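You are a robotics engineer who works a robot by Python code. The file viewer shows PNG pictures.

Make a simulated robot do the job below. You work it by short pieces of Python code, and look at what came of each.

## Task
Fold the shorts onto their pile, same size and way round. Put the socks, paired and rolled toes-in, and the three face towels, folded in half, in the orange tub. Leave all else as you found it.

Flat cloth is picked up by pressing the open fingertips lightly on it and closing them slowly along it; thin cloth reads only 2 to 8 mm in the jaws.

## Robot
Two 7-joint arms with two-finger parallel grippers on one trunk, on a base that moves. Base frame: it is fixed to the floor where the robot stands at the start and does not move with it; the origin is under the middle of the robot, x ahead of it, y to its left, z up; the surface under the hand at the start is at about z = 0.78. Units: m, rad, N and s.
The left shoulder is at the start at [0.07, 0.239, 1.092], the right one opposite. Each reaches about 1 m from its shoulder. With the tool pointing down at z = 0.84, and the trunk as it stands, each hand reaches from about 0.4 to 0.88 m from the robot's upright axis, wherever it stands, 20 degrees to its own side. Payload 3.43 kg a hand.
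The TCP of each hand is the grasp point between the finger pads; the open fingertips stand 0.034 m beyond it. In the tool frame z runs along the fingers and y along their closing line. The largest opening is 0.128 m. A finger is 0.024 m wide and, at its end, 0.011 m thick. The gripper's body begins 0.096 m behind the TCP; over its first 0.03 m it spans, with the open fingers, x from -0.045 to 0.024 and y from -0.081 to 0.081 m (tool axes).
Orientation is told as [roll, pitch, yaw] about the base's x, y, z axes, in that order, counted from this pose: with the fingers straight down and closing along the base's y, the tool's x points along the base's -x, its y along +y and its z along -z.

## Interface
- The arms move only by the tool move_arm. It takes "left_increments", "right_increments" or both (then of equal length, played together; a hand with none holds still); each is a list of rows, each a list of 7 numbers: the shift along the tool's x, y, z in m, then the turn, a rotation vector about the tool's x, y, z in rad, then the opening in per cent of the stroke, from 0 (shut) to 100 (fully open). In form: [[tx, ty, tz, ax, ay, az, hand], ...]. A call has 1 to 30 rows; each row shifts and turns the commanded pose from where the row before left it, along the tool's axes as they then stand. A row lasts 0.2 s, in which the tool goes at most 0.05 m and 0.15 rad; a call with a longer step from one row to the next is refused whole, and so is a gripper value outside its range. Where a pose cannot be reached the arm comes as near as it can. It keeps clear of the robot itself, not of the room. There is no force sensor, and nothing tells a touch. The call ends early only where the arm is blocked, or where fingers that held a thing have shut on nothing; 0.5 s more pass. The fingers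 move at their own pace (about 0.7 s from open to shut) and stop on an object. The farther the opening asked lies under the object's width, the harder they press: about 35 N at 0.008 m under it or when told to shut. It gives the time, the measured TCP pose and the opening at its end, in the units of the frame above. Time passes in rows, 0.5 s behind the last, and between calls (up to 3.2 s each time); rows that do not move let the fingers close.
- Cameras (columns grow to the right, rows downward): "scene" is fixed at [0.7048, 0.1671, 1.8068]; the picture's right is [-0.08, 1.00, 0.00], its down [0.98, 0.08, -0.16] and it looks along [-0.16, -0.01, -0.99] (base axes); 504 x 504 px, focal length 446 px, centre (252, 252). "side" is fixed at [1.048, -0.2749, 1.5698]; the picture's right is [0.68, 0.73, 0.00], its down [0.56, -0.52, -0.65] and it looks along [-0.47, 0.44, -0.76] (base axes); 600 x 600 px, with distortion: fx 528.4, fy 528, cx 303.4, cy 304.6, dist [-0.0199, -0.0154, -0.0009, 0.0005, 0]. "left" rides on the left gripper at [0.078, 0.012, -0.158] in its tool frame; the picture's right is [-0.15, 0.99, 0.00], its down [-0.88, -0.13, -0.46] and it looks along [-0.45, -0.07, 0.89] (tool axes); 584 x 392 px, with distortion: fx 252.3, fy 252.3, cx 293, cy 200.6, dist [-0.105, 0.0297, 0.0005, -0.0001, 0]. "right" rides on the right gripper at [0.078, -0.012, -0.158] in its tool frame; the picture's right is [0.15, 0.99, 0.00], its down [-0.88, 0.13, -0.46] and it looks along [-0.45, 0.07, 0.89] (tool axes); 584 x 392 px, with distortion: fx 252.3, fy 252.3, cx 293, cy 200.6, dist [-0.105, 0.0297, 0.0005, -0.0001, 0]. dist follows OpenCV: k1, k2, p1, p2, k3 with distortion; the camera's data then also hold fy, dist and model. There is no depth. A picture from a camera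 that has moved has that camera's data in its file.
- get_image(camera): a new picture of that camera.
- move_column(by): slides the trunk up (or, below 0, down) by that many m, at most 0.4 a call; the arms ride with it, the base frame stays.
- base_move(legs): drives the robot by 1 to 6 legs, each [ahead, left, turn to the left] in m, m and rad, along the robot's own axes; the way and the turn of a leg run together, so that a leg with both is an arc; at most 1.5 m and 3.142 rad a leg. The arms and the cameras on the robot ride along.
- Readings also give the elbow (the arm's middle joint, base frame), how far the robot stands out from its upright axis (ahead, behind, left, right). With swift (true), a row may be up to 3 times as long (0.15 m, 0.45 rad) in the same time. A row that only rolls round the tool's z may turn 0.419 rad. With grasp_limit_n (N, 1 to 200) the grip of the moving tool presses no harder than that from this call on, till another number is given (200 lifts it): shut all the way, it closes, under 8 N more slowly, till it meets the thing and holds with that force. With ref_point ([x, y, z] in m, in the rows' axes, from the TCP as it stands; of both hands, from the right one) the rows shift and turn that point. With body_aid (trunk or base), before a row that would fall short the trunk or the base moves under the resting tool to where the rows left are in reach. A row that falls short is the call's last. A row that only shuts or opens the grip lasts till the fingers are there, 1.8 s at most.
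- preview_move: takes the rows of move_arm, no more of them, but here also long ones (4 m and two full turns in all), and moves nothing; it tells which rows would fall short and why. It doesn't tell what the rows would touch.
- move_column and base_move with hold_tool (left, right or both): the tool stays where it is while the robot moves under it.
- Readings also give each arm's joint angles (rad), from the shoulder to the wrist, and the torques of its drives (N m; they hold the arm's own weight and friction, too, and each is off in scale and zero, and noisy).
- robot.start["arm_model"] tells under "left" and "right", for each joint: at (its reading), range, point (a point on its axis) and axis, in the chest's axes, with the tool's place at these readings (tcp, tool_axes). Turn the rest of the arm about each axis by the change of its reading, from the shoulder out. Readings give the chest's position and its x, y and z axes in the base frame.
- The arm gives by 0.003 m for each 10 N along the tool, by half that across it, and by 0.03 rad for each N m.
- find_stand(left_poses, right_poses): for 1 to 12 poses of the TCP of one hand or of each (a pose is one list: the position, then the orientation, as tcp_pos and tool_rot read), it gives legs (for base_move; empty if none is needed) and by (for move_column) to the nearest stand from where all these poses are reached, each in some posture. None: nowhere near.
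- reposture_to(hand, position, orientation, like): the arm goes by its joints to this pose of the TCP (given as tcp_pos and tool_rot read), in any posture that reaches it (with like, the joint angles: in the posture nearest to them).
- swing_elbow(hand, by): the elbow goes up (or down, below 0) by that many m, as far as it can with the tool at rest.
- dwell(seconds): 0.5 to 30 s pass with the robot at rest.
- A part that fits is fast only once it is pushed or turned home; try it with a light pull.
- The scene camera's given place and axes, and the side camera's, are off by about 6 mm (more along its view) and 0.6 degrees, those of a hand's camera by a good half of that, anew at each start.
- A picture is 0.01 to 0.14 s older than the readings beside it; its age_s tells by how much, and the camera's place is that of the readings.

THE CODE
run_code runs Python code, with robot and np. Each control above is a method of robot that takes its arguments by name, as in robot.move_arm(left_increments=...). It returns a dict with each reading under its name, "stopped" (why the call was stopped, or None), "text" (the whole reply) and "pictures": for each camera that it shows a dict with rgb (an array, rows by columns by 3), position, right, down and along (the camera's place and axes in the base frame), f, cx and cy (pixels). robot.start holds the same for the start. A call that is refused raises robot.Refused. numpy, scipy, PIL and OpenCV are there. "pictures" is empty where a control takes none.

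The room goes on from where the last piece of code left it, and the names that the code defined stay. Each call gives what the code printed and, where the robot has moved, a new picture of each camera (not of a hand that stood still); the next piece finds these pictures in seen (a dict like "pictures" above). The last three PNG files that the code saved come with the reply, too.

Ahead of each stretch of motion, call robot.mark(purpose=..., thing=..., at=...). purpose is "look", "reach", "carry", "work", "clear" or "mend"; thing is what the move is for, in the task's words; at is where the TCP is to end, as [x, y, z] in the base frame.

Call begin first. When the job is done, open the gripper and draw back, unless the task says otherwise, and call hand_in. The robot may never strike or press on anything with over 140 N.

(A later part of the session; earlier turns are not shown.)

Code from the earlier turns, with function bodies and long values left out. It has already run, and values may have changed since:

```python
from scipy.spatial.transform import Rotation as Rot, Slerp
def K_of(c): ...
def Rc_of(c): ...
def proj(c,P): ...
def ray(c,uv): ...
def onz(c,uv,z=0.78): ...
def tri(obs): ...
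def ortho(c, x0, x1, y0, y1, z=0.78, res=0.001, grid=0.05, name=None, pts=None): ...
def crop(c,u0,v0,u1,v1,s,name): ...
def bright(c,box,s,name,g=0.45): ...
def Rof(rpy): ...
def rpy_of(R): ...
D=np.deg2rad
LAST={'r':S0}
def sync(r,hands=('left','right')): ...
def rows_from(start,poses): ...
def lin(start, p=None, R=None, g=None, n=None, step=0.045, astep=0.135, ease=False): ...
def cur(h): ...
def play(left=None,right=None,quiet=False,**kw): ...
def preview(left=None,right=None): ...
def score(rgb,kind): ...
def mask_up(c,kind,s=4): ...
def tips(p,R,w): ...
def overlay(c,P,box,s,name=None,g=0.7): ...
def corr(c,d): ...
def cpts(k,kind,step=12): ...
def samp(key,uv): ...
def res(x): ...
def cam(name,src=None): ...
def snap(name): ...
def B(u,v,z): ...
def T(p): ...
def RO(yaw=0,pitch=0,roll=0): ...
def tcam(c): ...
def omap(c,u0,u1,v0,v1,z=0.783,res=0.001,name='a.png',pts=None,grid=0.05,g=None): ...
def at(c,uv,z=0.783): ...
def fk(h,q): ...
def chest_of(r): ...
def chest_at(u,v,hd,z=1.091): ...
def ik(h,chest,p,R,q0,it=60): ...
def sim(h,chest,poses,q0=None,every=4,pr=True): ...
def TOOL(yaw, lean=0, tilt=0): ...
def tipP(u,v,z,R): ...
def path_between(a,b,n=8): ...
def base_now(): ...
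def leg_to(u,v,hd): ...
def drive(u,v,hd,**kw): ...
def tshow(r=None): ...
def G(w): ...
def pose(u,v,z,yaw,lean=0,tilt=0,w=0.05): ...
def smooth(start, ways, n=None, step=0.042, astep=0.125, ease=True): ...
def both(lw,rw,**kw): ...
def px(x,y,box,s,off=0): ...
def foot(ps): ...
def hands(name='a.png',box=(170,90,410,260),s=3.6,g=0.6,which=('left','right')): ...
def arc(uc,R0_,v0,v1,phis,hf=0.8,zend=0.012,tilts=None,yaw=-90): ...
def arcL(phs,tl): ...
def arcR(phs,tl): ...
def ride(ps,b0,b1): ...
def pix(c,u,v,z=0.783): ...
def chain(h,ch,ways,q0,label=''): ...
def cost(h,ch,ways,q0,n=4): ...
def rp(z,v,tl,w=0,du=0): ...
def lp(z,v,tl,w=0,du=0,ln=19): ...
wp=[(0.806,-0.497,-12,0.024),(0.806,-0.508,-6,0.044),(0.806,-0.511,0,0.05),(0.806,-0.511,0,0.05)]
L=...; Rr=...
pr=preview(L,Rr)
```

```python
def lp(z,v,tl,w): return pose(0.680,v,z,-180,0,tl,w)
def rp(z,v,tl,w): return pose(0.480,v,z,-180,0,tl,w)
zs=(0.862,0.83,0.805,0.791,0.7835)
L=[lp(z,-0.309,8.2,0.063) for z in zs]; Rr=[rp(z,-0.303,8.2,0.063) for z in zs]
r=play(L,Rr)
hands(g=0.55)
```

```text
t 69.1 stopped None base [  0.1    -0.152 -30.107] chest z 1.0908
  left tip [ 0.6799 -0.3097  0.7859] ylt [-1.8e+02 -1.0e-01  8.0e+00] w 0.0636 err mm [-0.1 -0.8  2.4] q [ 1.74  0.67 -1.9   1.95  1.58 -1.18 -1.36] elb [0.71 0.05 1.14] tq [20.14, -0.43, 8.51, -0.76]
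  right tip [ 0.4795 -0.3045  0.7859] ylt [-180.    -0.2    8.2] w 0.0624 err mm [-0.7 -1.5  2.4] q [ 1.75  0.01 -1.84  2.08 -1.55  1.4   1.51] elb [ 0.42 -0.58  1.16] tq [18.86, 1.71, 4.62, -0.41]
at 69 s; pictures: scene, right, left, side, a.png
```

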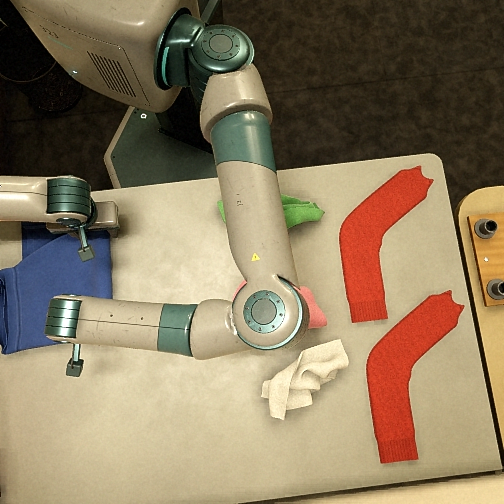

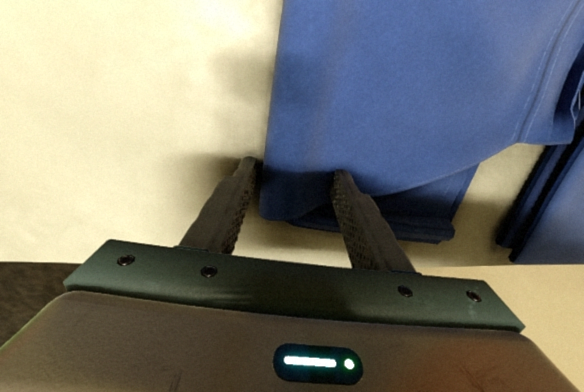

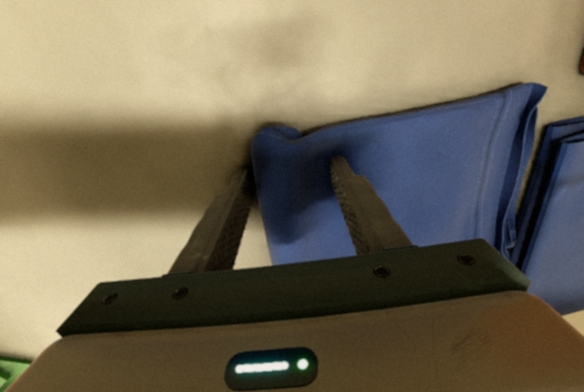

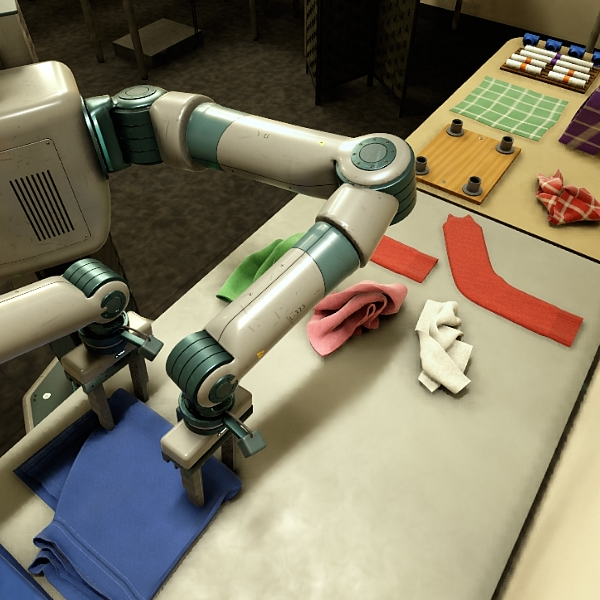

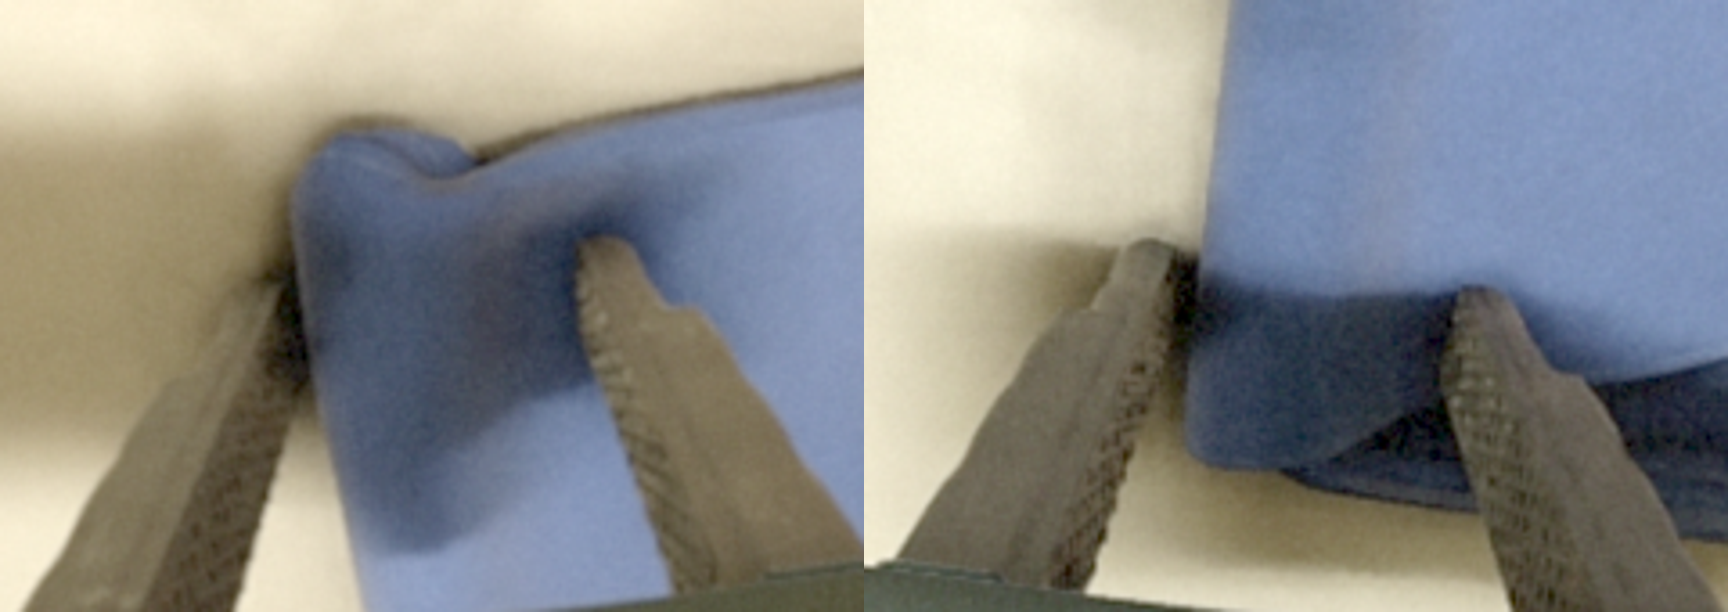

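```python
robot.mark(purpose='carry',thing='the folded shorts, onto their pile',at=list(map(float,B(0.44,-0.80,0.845))))
ws=[0.056,0.049,0.042,0.035,0.028,0.021,0.014,0.007,0,0]; tls=[9,10,11.2,12.5,14,15,15,15,15,15]
L=[lp(0.7835,-0.340+max(w,0.016)/2,t,w) for w,t in zip(ws,tls)]
Rr=[rp(0.7835,-0.334+max(w,0.016)/2,t,w) for w,t in zip(ws,tls)]
r=play(L,Rr,grasp_limit_n=18)
hands(g=0.55)
```

```text
t 72.2 stopped None base [  0.1    -0.152 -30.107] chest z 1.0922
  left tip [ 0.6794 -0.3345  0.7873] ylt [179.8  -0.2  15.6] w 0.0179 err mm [-0.7 -2.1  3.7] q [ 1.7   0.7  -1.87  1.96  1.51 -1.07 -1.35] elb [0.71 0.07 1.13] tq [17.39, 0.76, 5.61, -0.54]
  right tip [ 0.4803 -0.3264  0.7875] ylt [-179.7   -0.2   15.3] w 0.0146 err mm [ 0.1 -0.2  4. ] q [ 1.78 -0.03 -1.89  2.06 -1.54  1.46  1.52] elb [ 0.43 -0.57  1.17] tq [18.61, 3.54, 2.45, 0.37]
at 72 s; pictures: scene, right, left, side, a.png
```

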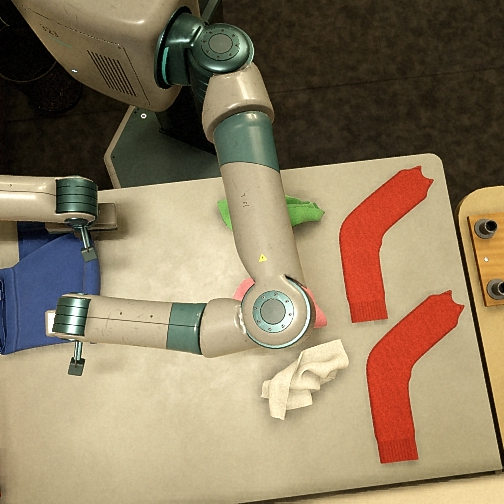

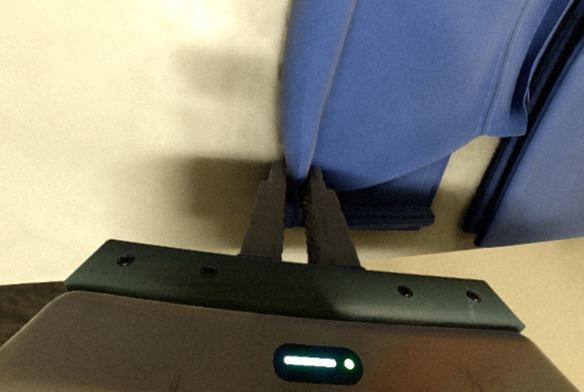

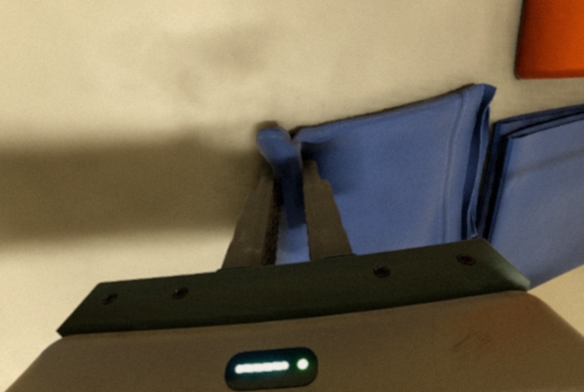

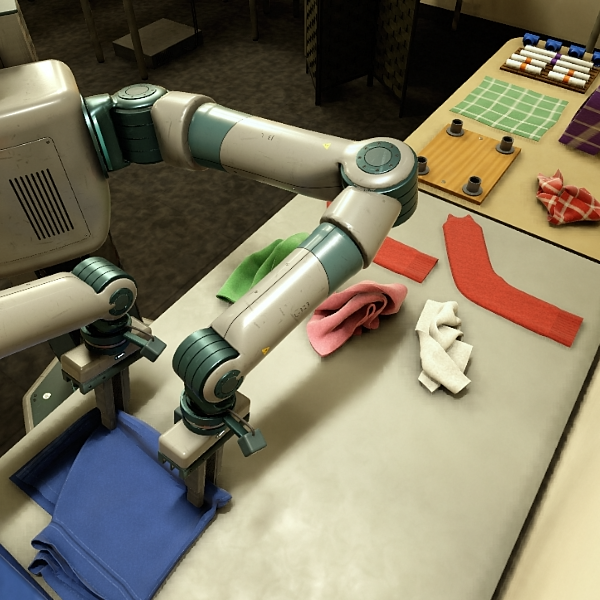

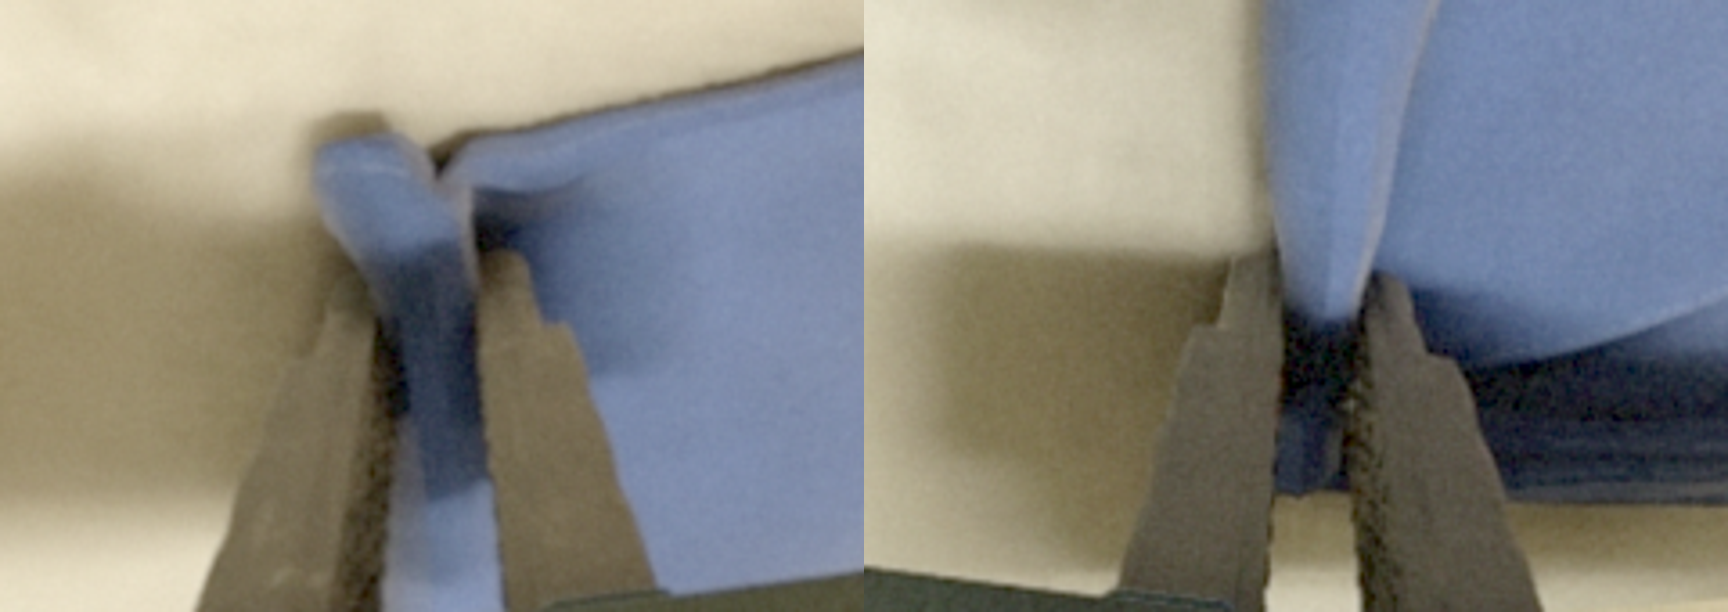

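```python
wp=[(0.83,-0.005,15),(0.92,-0.025,10),(1.0,-0.05,3),(1.045,-0.06,0)]
L,Rr=both([lp(z,-0.332+dv,t,0) for z,dv,t in wp],[rp(z,-0.326+dv,t,0) for z,dv,t in wp],step=0.032)
r=play(L,Rr)
```

```text
t 74.8 stopped None base [  0.1    -0.152 -30.107] chest z 1.0912
  left tip [ 0.6786 -0.3934  1.0451] ylt [ 1.798e+02 -2.000e-01  1.000e-01] w 0.013 err mm [-1.5 -1.4  0.1] q [ 2.06  0.37 -1.73  1.49  2.01 -1.64 -1.52] elb [ 0.66 -0.05  1.28] tq [25.42, 0.29, 9.77, -4.71]
  right tip [ 0.4793 -0.3882  1.0453] ylt [-180.     0.2    0.2] w 0.0081 err mm [-0.5 -2.   0.3] q [ 2.05  0.34 -1.49  1.96 -1.06  1.62  1.12] elb [ 0.3  -0.67  1.29] tq [21.01, 1.44, 6.41, -4.06]
at 75 s; pictures: scene, right, left, side
```

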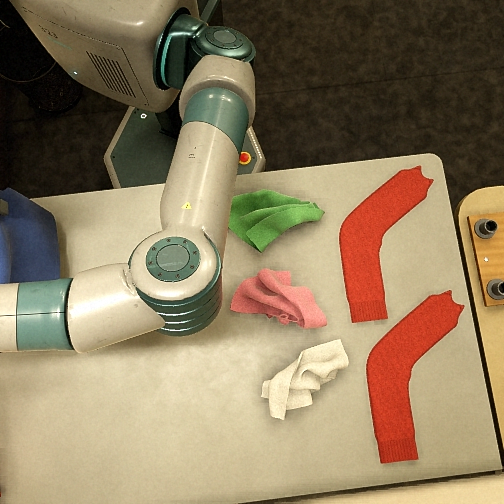

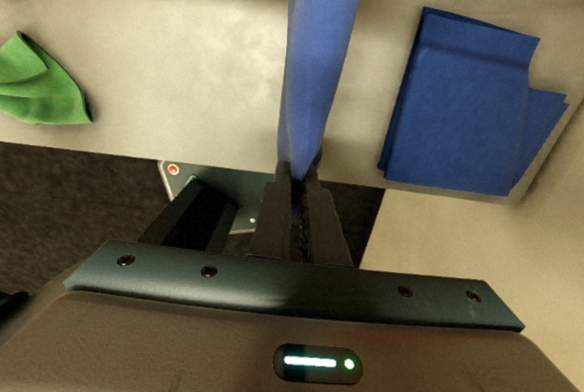

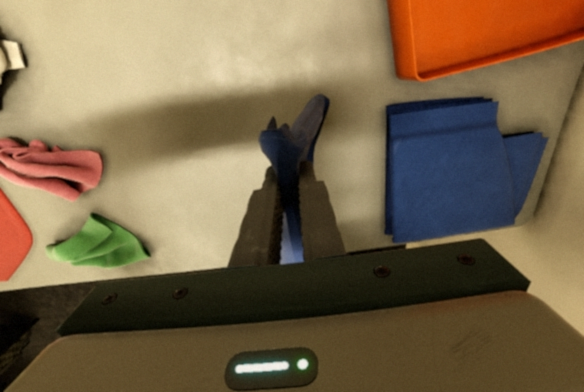

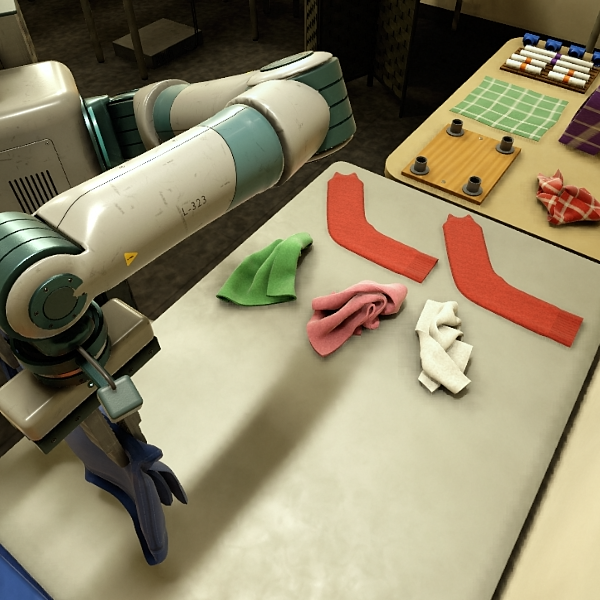

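```python
P3=dict(seen)
omap(cam('right'),0.35,0.78,-0.95,-0.5,res=0.0005,name='a.png',g=0.6,z=0.801)
omap(cam('left'),0.35,0.78,-0.95,-0.5,res=0.0005,name='b.png',g=0.6,z=0.801)
overlay(cam('side'),None,(30,390,230,600),5,'c.png',g=0.5)
print('waist corner',tri([(cam('side'),(156,563)),(cam('left'),(322,96))]), T(tri([(cam('side'),(156,563)),(cam('left'),(322,96))])[0]))
print('hem corner',T(tri([(cam('side'),(186,502)),(cam('left'),(274,118))])[0]))
```

```text
waist corner (array([ 0.79466931, -0.29212342,  0.86204883]), [0.0015, 0.0015]) [ 0.71969882 -0.44594732  0.86204883]
hem corner [ 0.70468051 -0.37358013  0.88447662]
at 75 s; pictures: a.png, b.png, c.png
```

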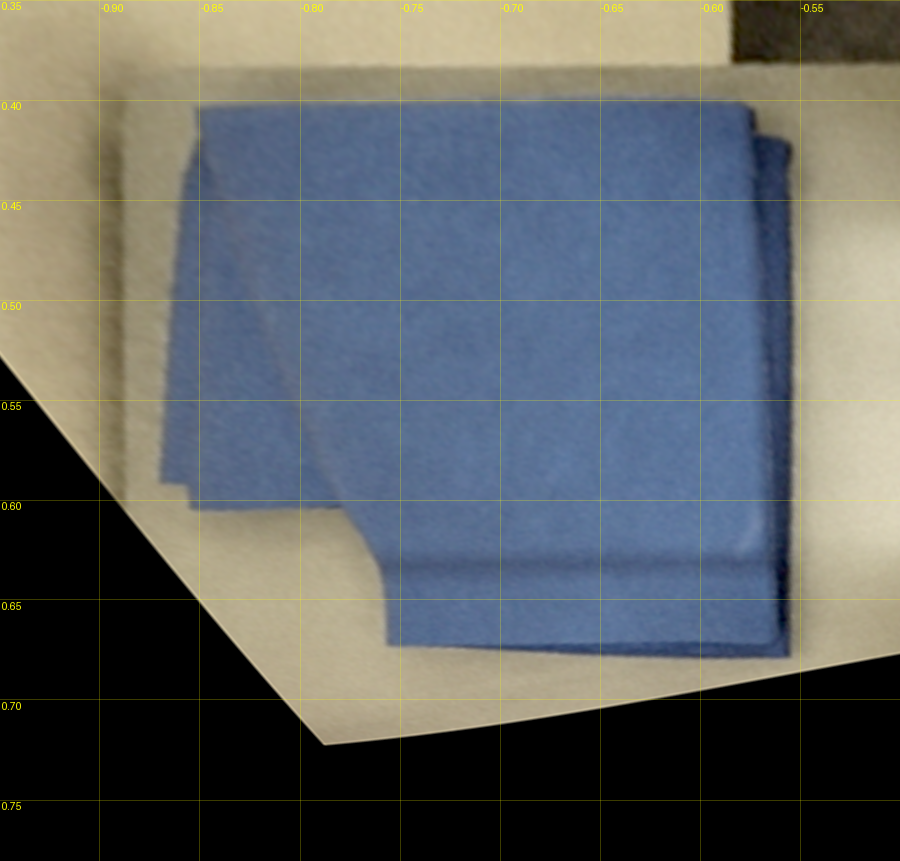

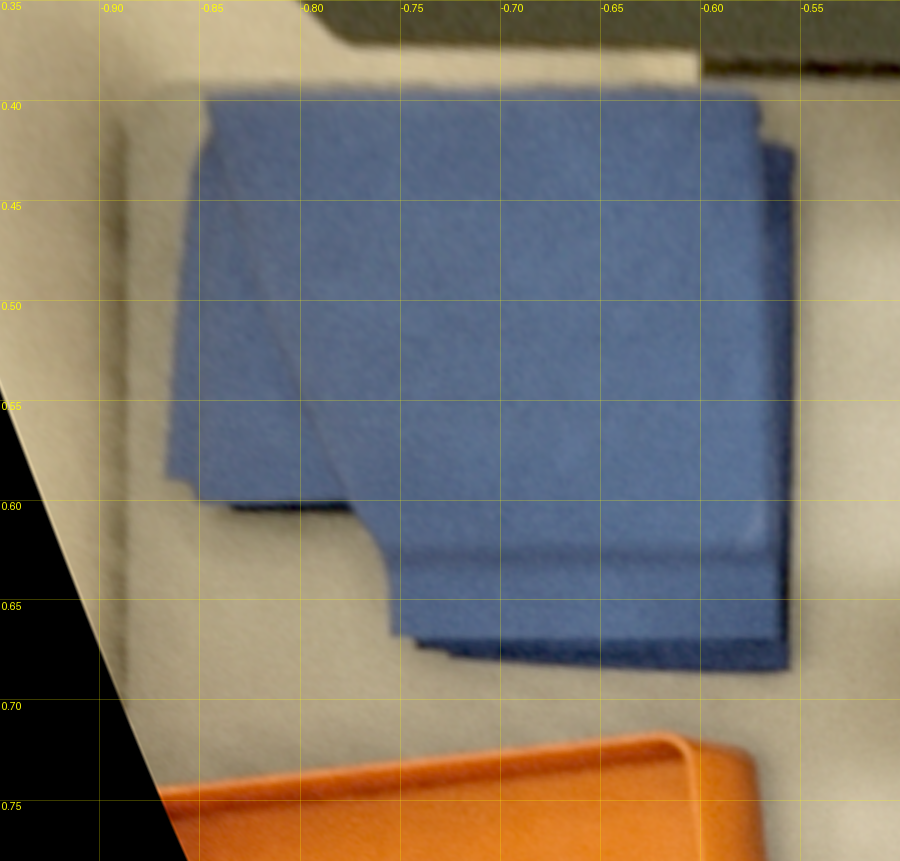

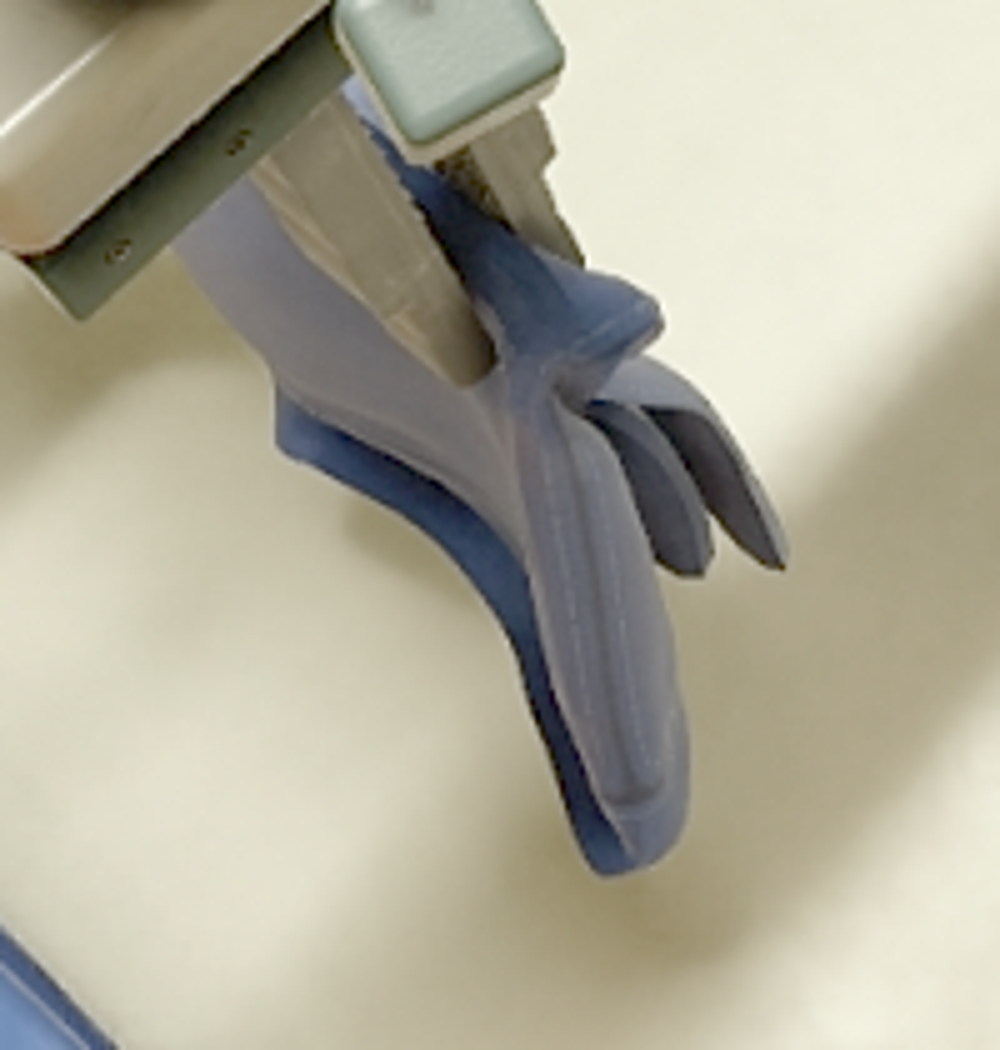

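```python
def pair(mu,mv,z,rot,tl,w=0,ln=0):
    d=Rot.from_euler('z',D(rot)).as_matrix()@np.array([0.0997,-0.0035,0])
    return pose(mu+d[0],mv+d[1],z,-180+rot,ln,tl,w),pose(mu-d[0],mv-d[1],z,-180+rot,ln,tl,w)
ways=[pair(0.58,-0.47,1.055,22,4),pair(0.585,-0.55,1.055,45,9),pair(0.605,-0.63,1.055,68,14,ln=2),pair(0.632,-0.70,1.045,90,18,ln=4)]
L,Rr=both([w[0] for w in ways],[w[1] for w in ways],step=0.035,astep=0.11)
print(len(L)); pr=preview(L,Rr)
ch=chest_of(LAST['r']); qr,_=sim('right',ch,Rr); ql,_=sim('left',ch,L)
```

```text
17
every row is in reach
right 3 tcp [ 0.48 -0.49  1.09] err 0.0 q [ 1.99  0.5  -1.46  1.91 -1.17  1.77  0.57] elb [ 0.26 -0.73  1.25] wr [ 0.48 -0.48  1.32]
right 7 tcp [ 0.51 -0.61  1.09] err 0.0 q [ 1.93  0.65 -1.43  1.81 -1.36  1.83 -0.09] elb [ 0.22 -0.77  1.22] wr [ 0.48 -0.58  1.32]
right 11 tcp [ 0.55 -0.71  1.09] err 0.0 q [ 1.87  0.7  -1.42  1.58 -1.53  1.77 -0.8 ] elb [ 0.2  -0.78  1.2 ] wr [ 0.5  -0.68  1.32]
right 15 tcp [ 0.61 -0.79  1.08] err 0.0 q [ 1.81  0.66 -1.4   1.25 -1.59  1.63 -1.46] elb [ 0.22 -0.77  1.18] wr [ 0.54 -0.77  1.3 ]
right 16 tcp [ 0.62 -0.8   1.08] err 0.0003 q [ 1.81  0.65 -1.4   1.22 -1.59  1.62 -1.53] elb [ 0.23 -0.77  1.18] wr [ 0.54 -0.78  1.3 ]
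left 3 tcp [ 0.67 -0.43  1.09] err 0.0003 q [ 2.08  0.31 -1.76  1.42  2.03 -1.56 -1.18] elb [ 0.65 -0.08  1.29] wr [ 0.67 -0.42  1.32]
left 7 tcp [ 0.66 -0.47  1.09] err 0.0 q [ 2.13  0.22 -1.81  1.41  2.01 -1.46 -0.73] elb [ 0.63 -0.11  1.31] wr [ 0.63 -0.45  1.32]
left 11 tcp [ 0.64 -0.53  1.09] err 0.0 q [ 2.16  0.07 -1.88  1.33  1.99 -1.39 -0.29] elb [ 0.6  -0.16  1.32] wr [ 0.59 -0.5   1.32]
left 15 tcp [ 0.63 -0.59  1.08] err 0.0 q [ 2.16 -0.14 -1.96  1.11  1.99 -1.41  0.06] elb [ 0.55 -0.24  1.32] wr [ 0.56 -0.57  1.3 ]
left 16 tcp [ 0.62 -0.6   1.08] err 0.0002 q [ 2.16 -0.16 -1.97  1.08  1.99 -1.42  0.09] elb [ 0.54 -0.24  1.31] wr [ 0.55 -0.58  1.3 ]
at 78 s; pictures: scene, side
```

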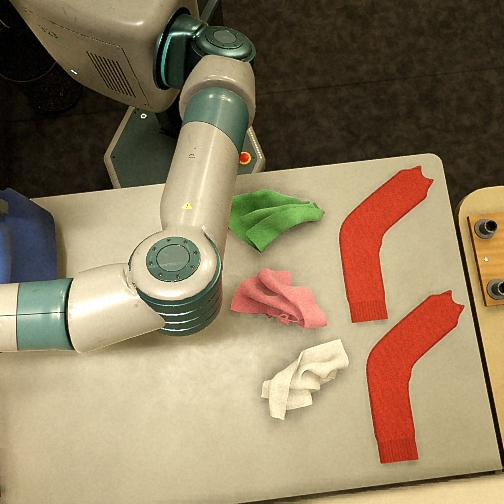

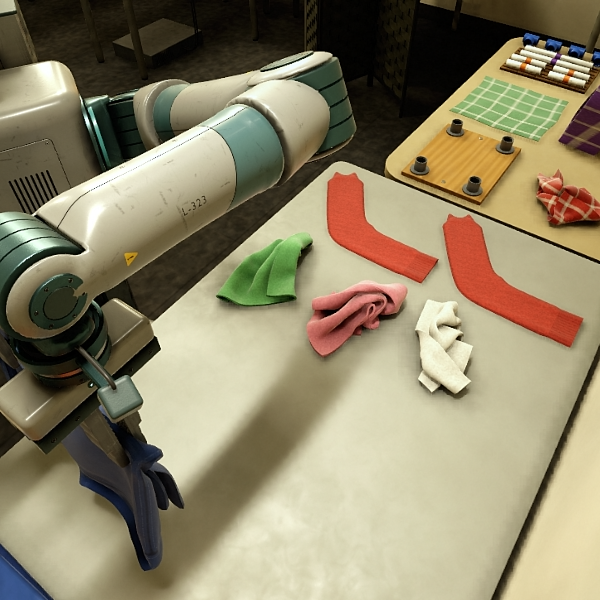

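```python
r=play(L,Rr)
```

```text
t 82.8 stopped None base [  0.1    -0.152 -30.107] chest z 1.0909
  left tip [ 0.6347 -0.601   1.045 ] ylt [-90.1   4.   18.2] w 0.0123 err mm [-0.9 -0.7 -0.1] q [ 2.17 -0.16 -1.97  1.1   2.   -1.41  0.1 ] elb [ 0.54 -0.24  1.32] tq [25.03, 8.19, 6.62, -6.43]
  right tip [ 0.6282 -0.801   1.0462] ylt [-90.2   4.   18.2] w 0.0081 err mm [-0.4 -1.3  1.1] q [ 1.85  0.66 -1.46  1.23 -1.55  1.59 -1.52] elb [ 0.22 -0.77  1.19] tq [26.19, -1.6, 6.88, -1.19]
at 83 s; pictures: scene, right, left, side
```

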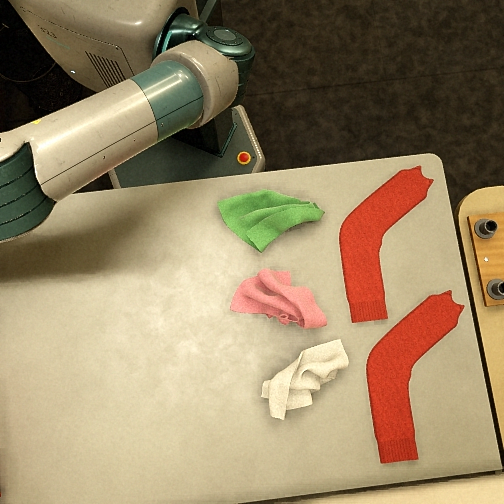

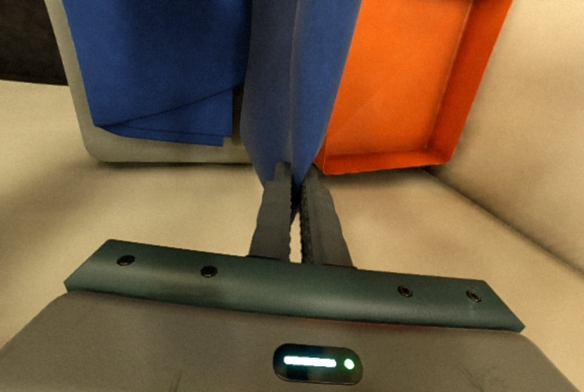

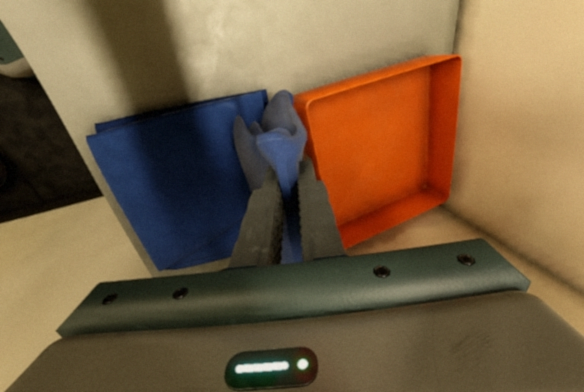

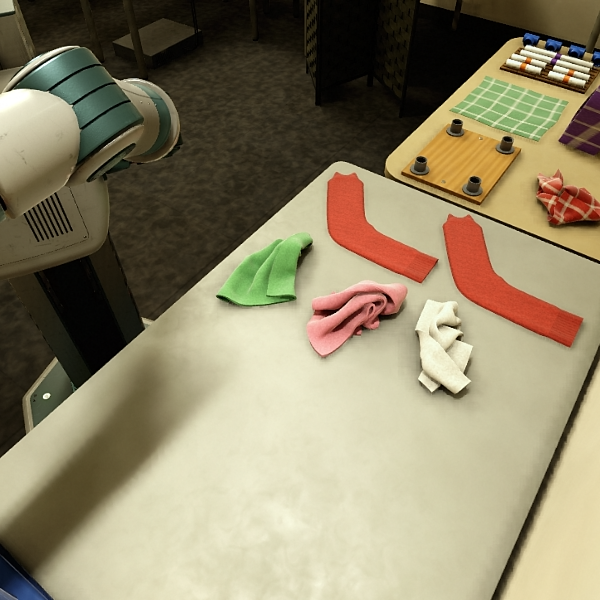

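```python
P4=dict(seen)
cl=cam('left')
print('waist',at(cl,(284,92),0.855),'hem',at(cl,(238,116),0.885),at(cl,(255,122),0.885))
omap(cl,0.65,1.15,-0.95,-0.5,res=0.0005,name='a.png',z=0.858)
ways=[pair(0.640,-0.70,0.965,90,16,ln=4),pair(0.602,-0.70,0.948,90,14,ln=4),pair(0.53,-0.70,0.89,90,10,ln=4),pair(0.475,-0.70,0.842,90,7,ln=4),pair(0.451,-0.70,0.822,90,5,ln=4)]
L,Rr=both([w[0] for w in ways],[w[1] for w in ways],step=0.025,astep=0.11)
ch=chest_of(LAST['r']); qr,_=sim('right',ch,Rr); ql,_=sim('left',ch,L)
def swivel(h,ch,q,dz):
    p,R,pts,_=fk(h,q); z0=pts[3][2]; q=np.array(q,float)
    for _ in range(200):
        pp,RR,pts,axs=fk(h,q); J=np.vstack([np.cross(axs,pp-pts).T,axs.T]); n=np.linalg.svd(J)[2][-1]
        s=np.sign((fk(h,q+1e-3*n)[2][3][2]-pts[3][2])*dz); q=q+0.02*s*n
        q,e,P=ik(h,ch,ch[0]+ch[1]@p,ch[1]@R,q)
        if (fk(h,q)[2][3][2]-z0)/dz>=1: break
    return q,P[3]
q2,e2=swivel('right',ch,LAST['r']['right_joint angles'],0.13); print(q2.round(2),e2); sim('right',ch,Rr,q0=q2);
```

```text
waist [[ 0.6945 -0.5609  0.855 ]] hem [[ 0.6197 -0.575   0.885 ]] [[ 0.64   -0.5874  0.885 ]]
right 3 tcp [ 0.63 -0.8   1.  ] err 0.0002 q [ 1.74  0.65 -1.5   1.25 -1.59  1.5  -1.5 ] elb [ 0.23 -0.78  1.15] wr [ 0.56 -0.78  1.22]
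right 7 tcp [ 0.55 -0.8   0.95] err 0.0 q [ 1.7   0.82 -1.53  1.51 -1.6   1.52 -1.41] elb [ 0.17 -0.81  1.13] wr [ 0.5  -0.78  1.18]
right 11 tcp [ 0.48 -0.8   0.89] err 0.0 q [ 1.63  0.95 -1.57  1.69 -1.63  1.5  -1.36] elb [ 0.11 -0.82  1.11] wr [ 0.45 -0.78  1.12]
right 14 tcp [ 0.44 -0.8   0.86] err 0.0001 q [ 1.6   1.01 -1.6   1.76 -1.65  1.49 -1.34] elb [ 0.09 -0.82  1.09] wr [ 0.42 -0.78  1.09]
left 3 tcp [ 0.63 -0.6   1.  ] err 0.0002 q [ 2.07 -0.14 -2.03  1.16  1.95 -1.3   0.14] elb [ 0.56 -0.25  1.28] wr [ 0.57 -0.58  1.22]
left 7 tcp [ 0.56 -0.6   0.95] err 0.0 q [ 2.05 -0.17 -2.01  1.32  1.97 -1.23  0.31] elb [ 0.56 -0.26  1.27] wr [ 0.51 -0.58  1.18]
left 11 tcp [ 0.49 -0.6   0.89] err 0.0 q [ 2.   -0.22 -2.02  1.43  1.94 -1.13  0.46] elb [ 0.55 -0.28  1.25] wr [ 0.46 -0.58  1.12]
left 14 tcp [ 0.45 -0.6   0.86] err 0.0001 q [ 1.96 -0.26 -2.03  1.46  1.93 -1.07  0.53] elb [ 0.54 -0.3   1.23] wr [ 0.43 -0.58  1.09]
[ 2.28  0.53 -2.37  1.23 -0.92  1.13 -1.68] [ 0.20639064 -0.72071766  1.32084649]
right 3 tcp [ 0.63 -0.8   1.  ] err 0.0002 q [ 2.17  0.5  -2.4   1.25 -0.95  1.04 -1.65] elb [ 0.23 -0.73  1.29] wr [ 0.56 -0.78  1.22]
right 7 tcp [ 0.55 -0.8   0.95] err 0.0 q [ 2.24  0.62 -2.51  1.51 -1.04  0.97 -1.56] elb [ 0.18 -0.75  1.29] wr [ 0.5  -0.78  1.18]
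right 11 tcp [ 0.48 -0.8   0.89] err 0.0 q [ 2.22  0.74 -2.53  1.69 -1.21  0.95 -1.45] elb [ 0.14 -0.78  1.27] wr [ 0.45 -0.78  1.12]
right 14 tcp [ 0.44 -0.8   0.86] err 0.0001 q [ 2.19  0.81 -2.53  1.76 -1.3   0.98 -1.39] elb [ 0.12 -0.79  1.25] wr [ 0.42 -0.78  1.09]
at 83 s; pictures: a.png
```

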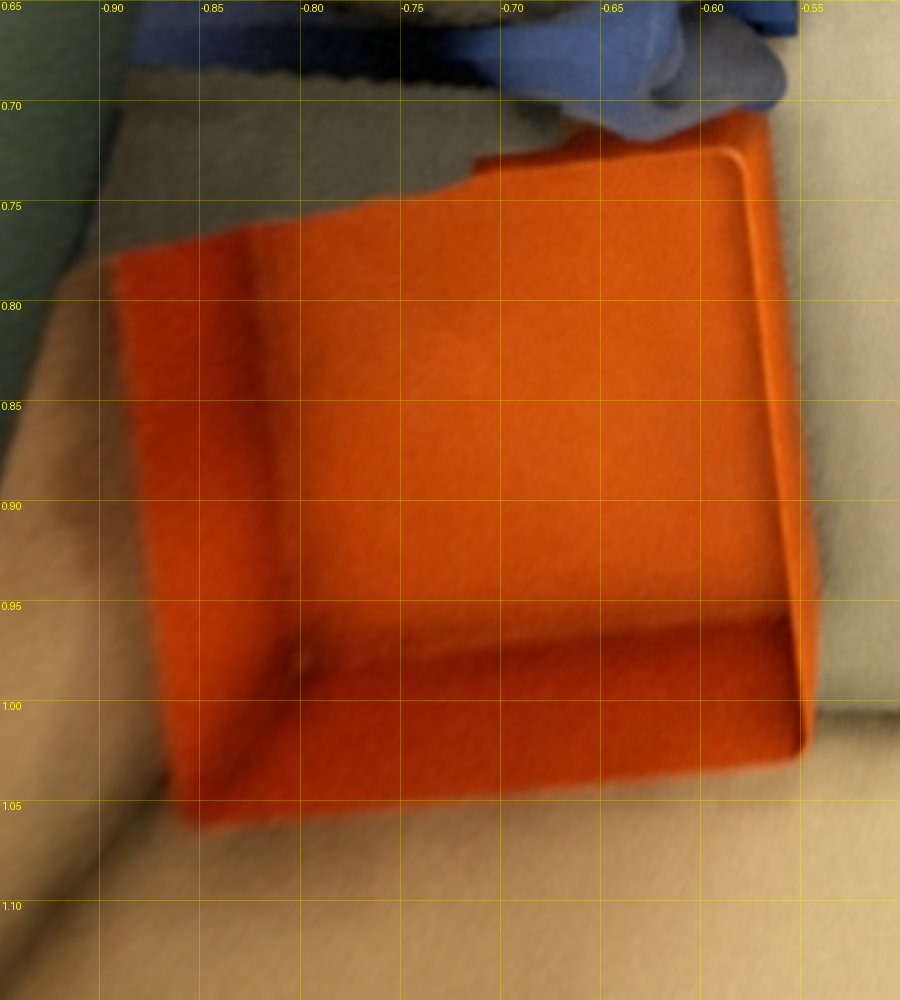

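```python
ways=[pair(0.630,-0.70,0.968,90,16,ln=4),pair(0.598,-0.70,0.947,90,14,ln=4),pair(0.53,-0.70,0.888,90,10,ln=4)]
L,Rr=both([w[0] for w in ways],[w[1] for w in ways],step=0.022,astep=0.11)
r=play(L,Rr)
```

```text
t 85.7 stopped None base [  0.1    -0.152 -30.107] chest z 1.0921
  left tip [ 0.5331 -0.6014  0.8879] ylt [-90.    3.8  10.2] w 0.0123 err mm [-0.5 -1.3 -0.1] q [ 2.03 -0.2  -2.01  1.38  1.95 -1.19  0.39] elb [ 0.55 -0.27  1.26] tq [22.86, 6.5, 7.68, -5.03]
  right tip [ 0.5263 -0.8007  0.8886] ylt [-90.2   4.   10.2] w 0.0081 err mm [-0.3 -1.   0.6] q [ 1.66  0.89 -1.53  1.61 -1.62  1.51 -1.38] elb [ 0.14 -0.81  1.12] tq [22.54, -0.26, 7.38, -0.12]
at 86 s; pictures: scene, right, left, side
```

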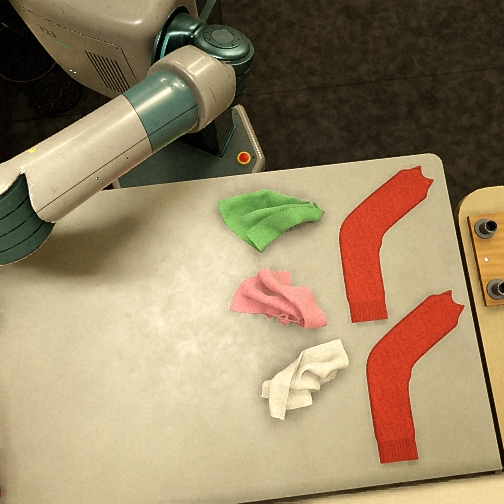

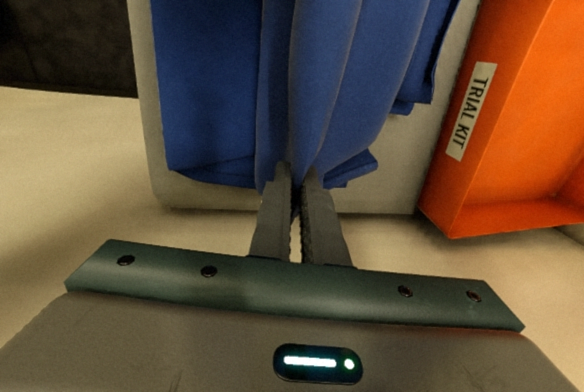

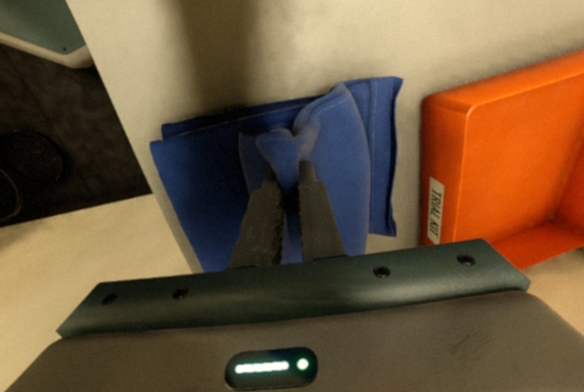

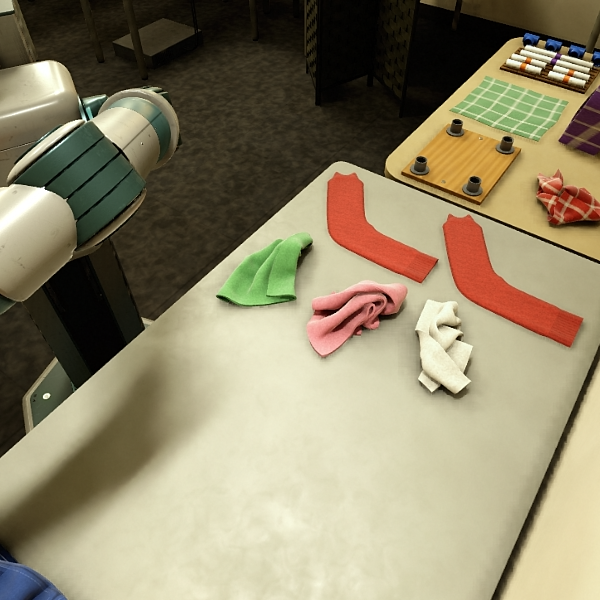

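```python
omap(cam('left'),0.35,0.78,-0.95,-0.5,res=0.0005,name='a.png',g=0.55,z=0.812)
omap(cam('right'),0.35,0.78,-0.95,-0.5,res=0.0005,name='b.png',g=0.55,z=0.808)
overlay(cam('left'),None,(140,60,420,260),5,'c.png',g=0.5)
```

```text
at 86 s; pictures: a.png, b.png, c.png
```

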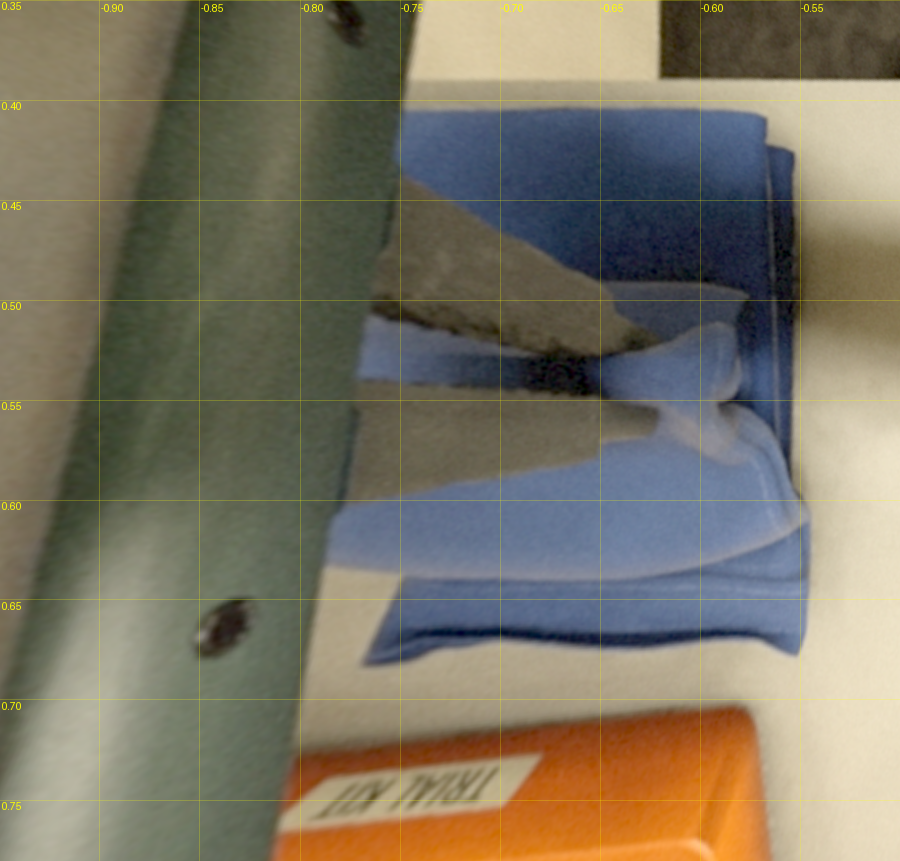

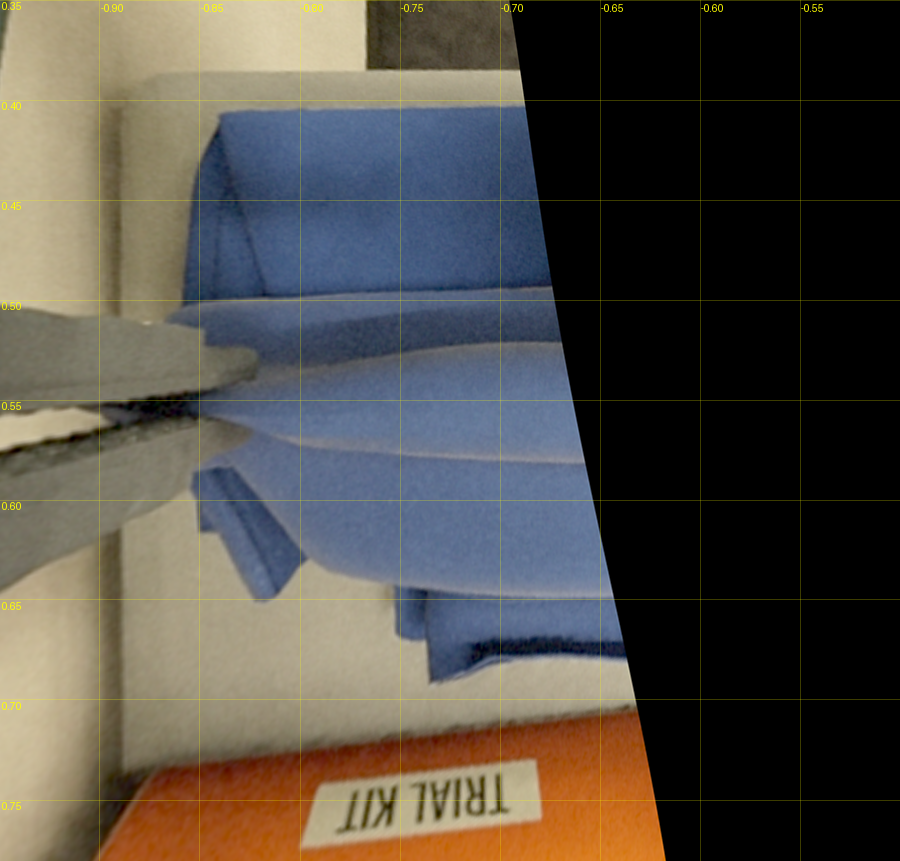

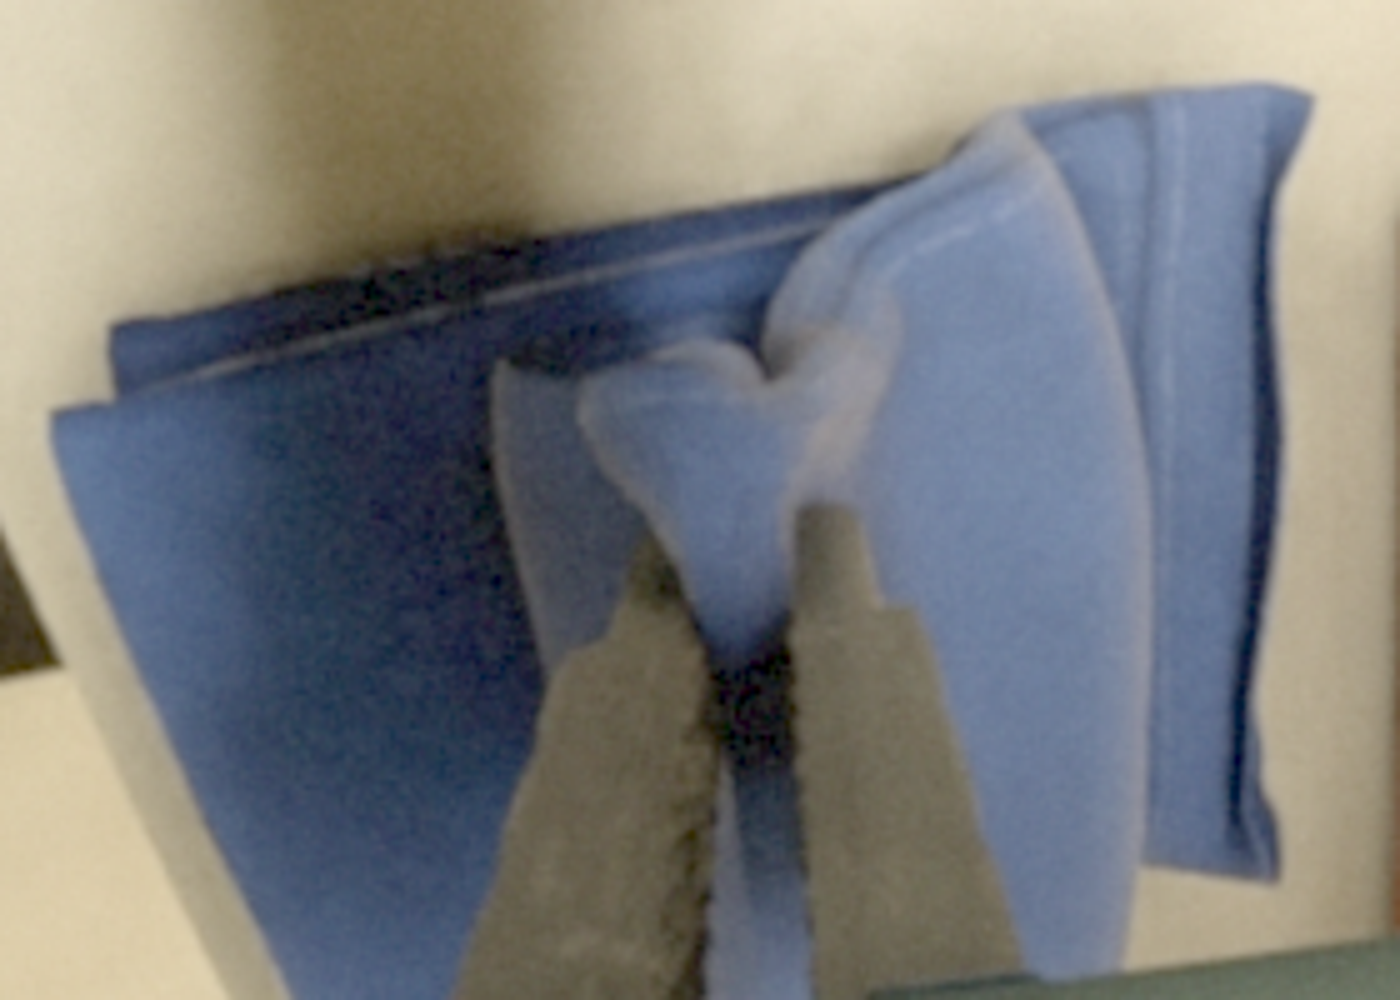

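```python
ways=[pair(0.485,-0.701,0.858,90,9,ln=4),pair(0.452,-0.702,0.824,90,10,ln=4)]
L,Rr=both([w[0] for w in ways],[w[1] for w in ways],step=0.02,astep=0.11)
r=play(L,Rr)
omap(snap('left'),0.35,0.78,-0.95,-0.5,res=0.0005,name='a.png',g=0.55,z=0.815)
omap(snap('right'),0.35,0.78,-0.95,-0.5,res=0.0005,name='b.png',g=0.55,z=0.812)
```

```text
t 87.5 stopped None base [  0.1    -0.152 -30.107] chest z 1.0934
  left tip [ 0.4561 -0.6026  0.827 ] ylt [-90.1   3.9  10.5] w 0.0123 err mm [ 0.3 -0.4  3. ] q [ 1.97 -0.3  -2.02  1.47  1.84 -1.13  0.62] elb [ 0.53 -0.3   1.24] tq [16.9, 3.73, 6.37, -2.16]
  right tip [ 0.4492 -0.8023  0.8268] ylt [-90.1   3.8  10.5] w 0.0083 err mm [ 0.5 -0.8  2.8] q [ 1.57  1.08 -1.57  1.82 -1.68  1.41 -1.35] elb [ 0.06 -0.82  1.09] tq [17.06, 2.02, 5.09, 0.41]
at 88 s; pictures: scene, right, left, side, a.png, b.png
```

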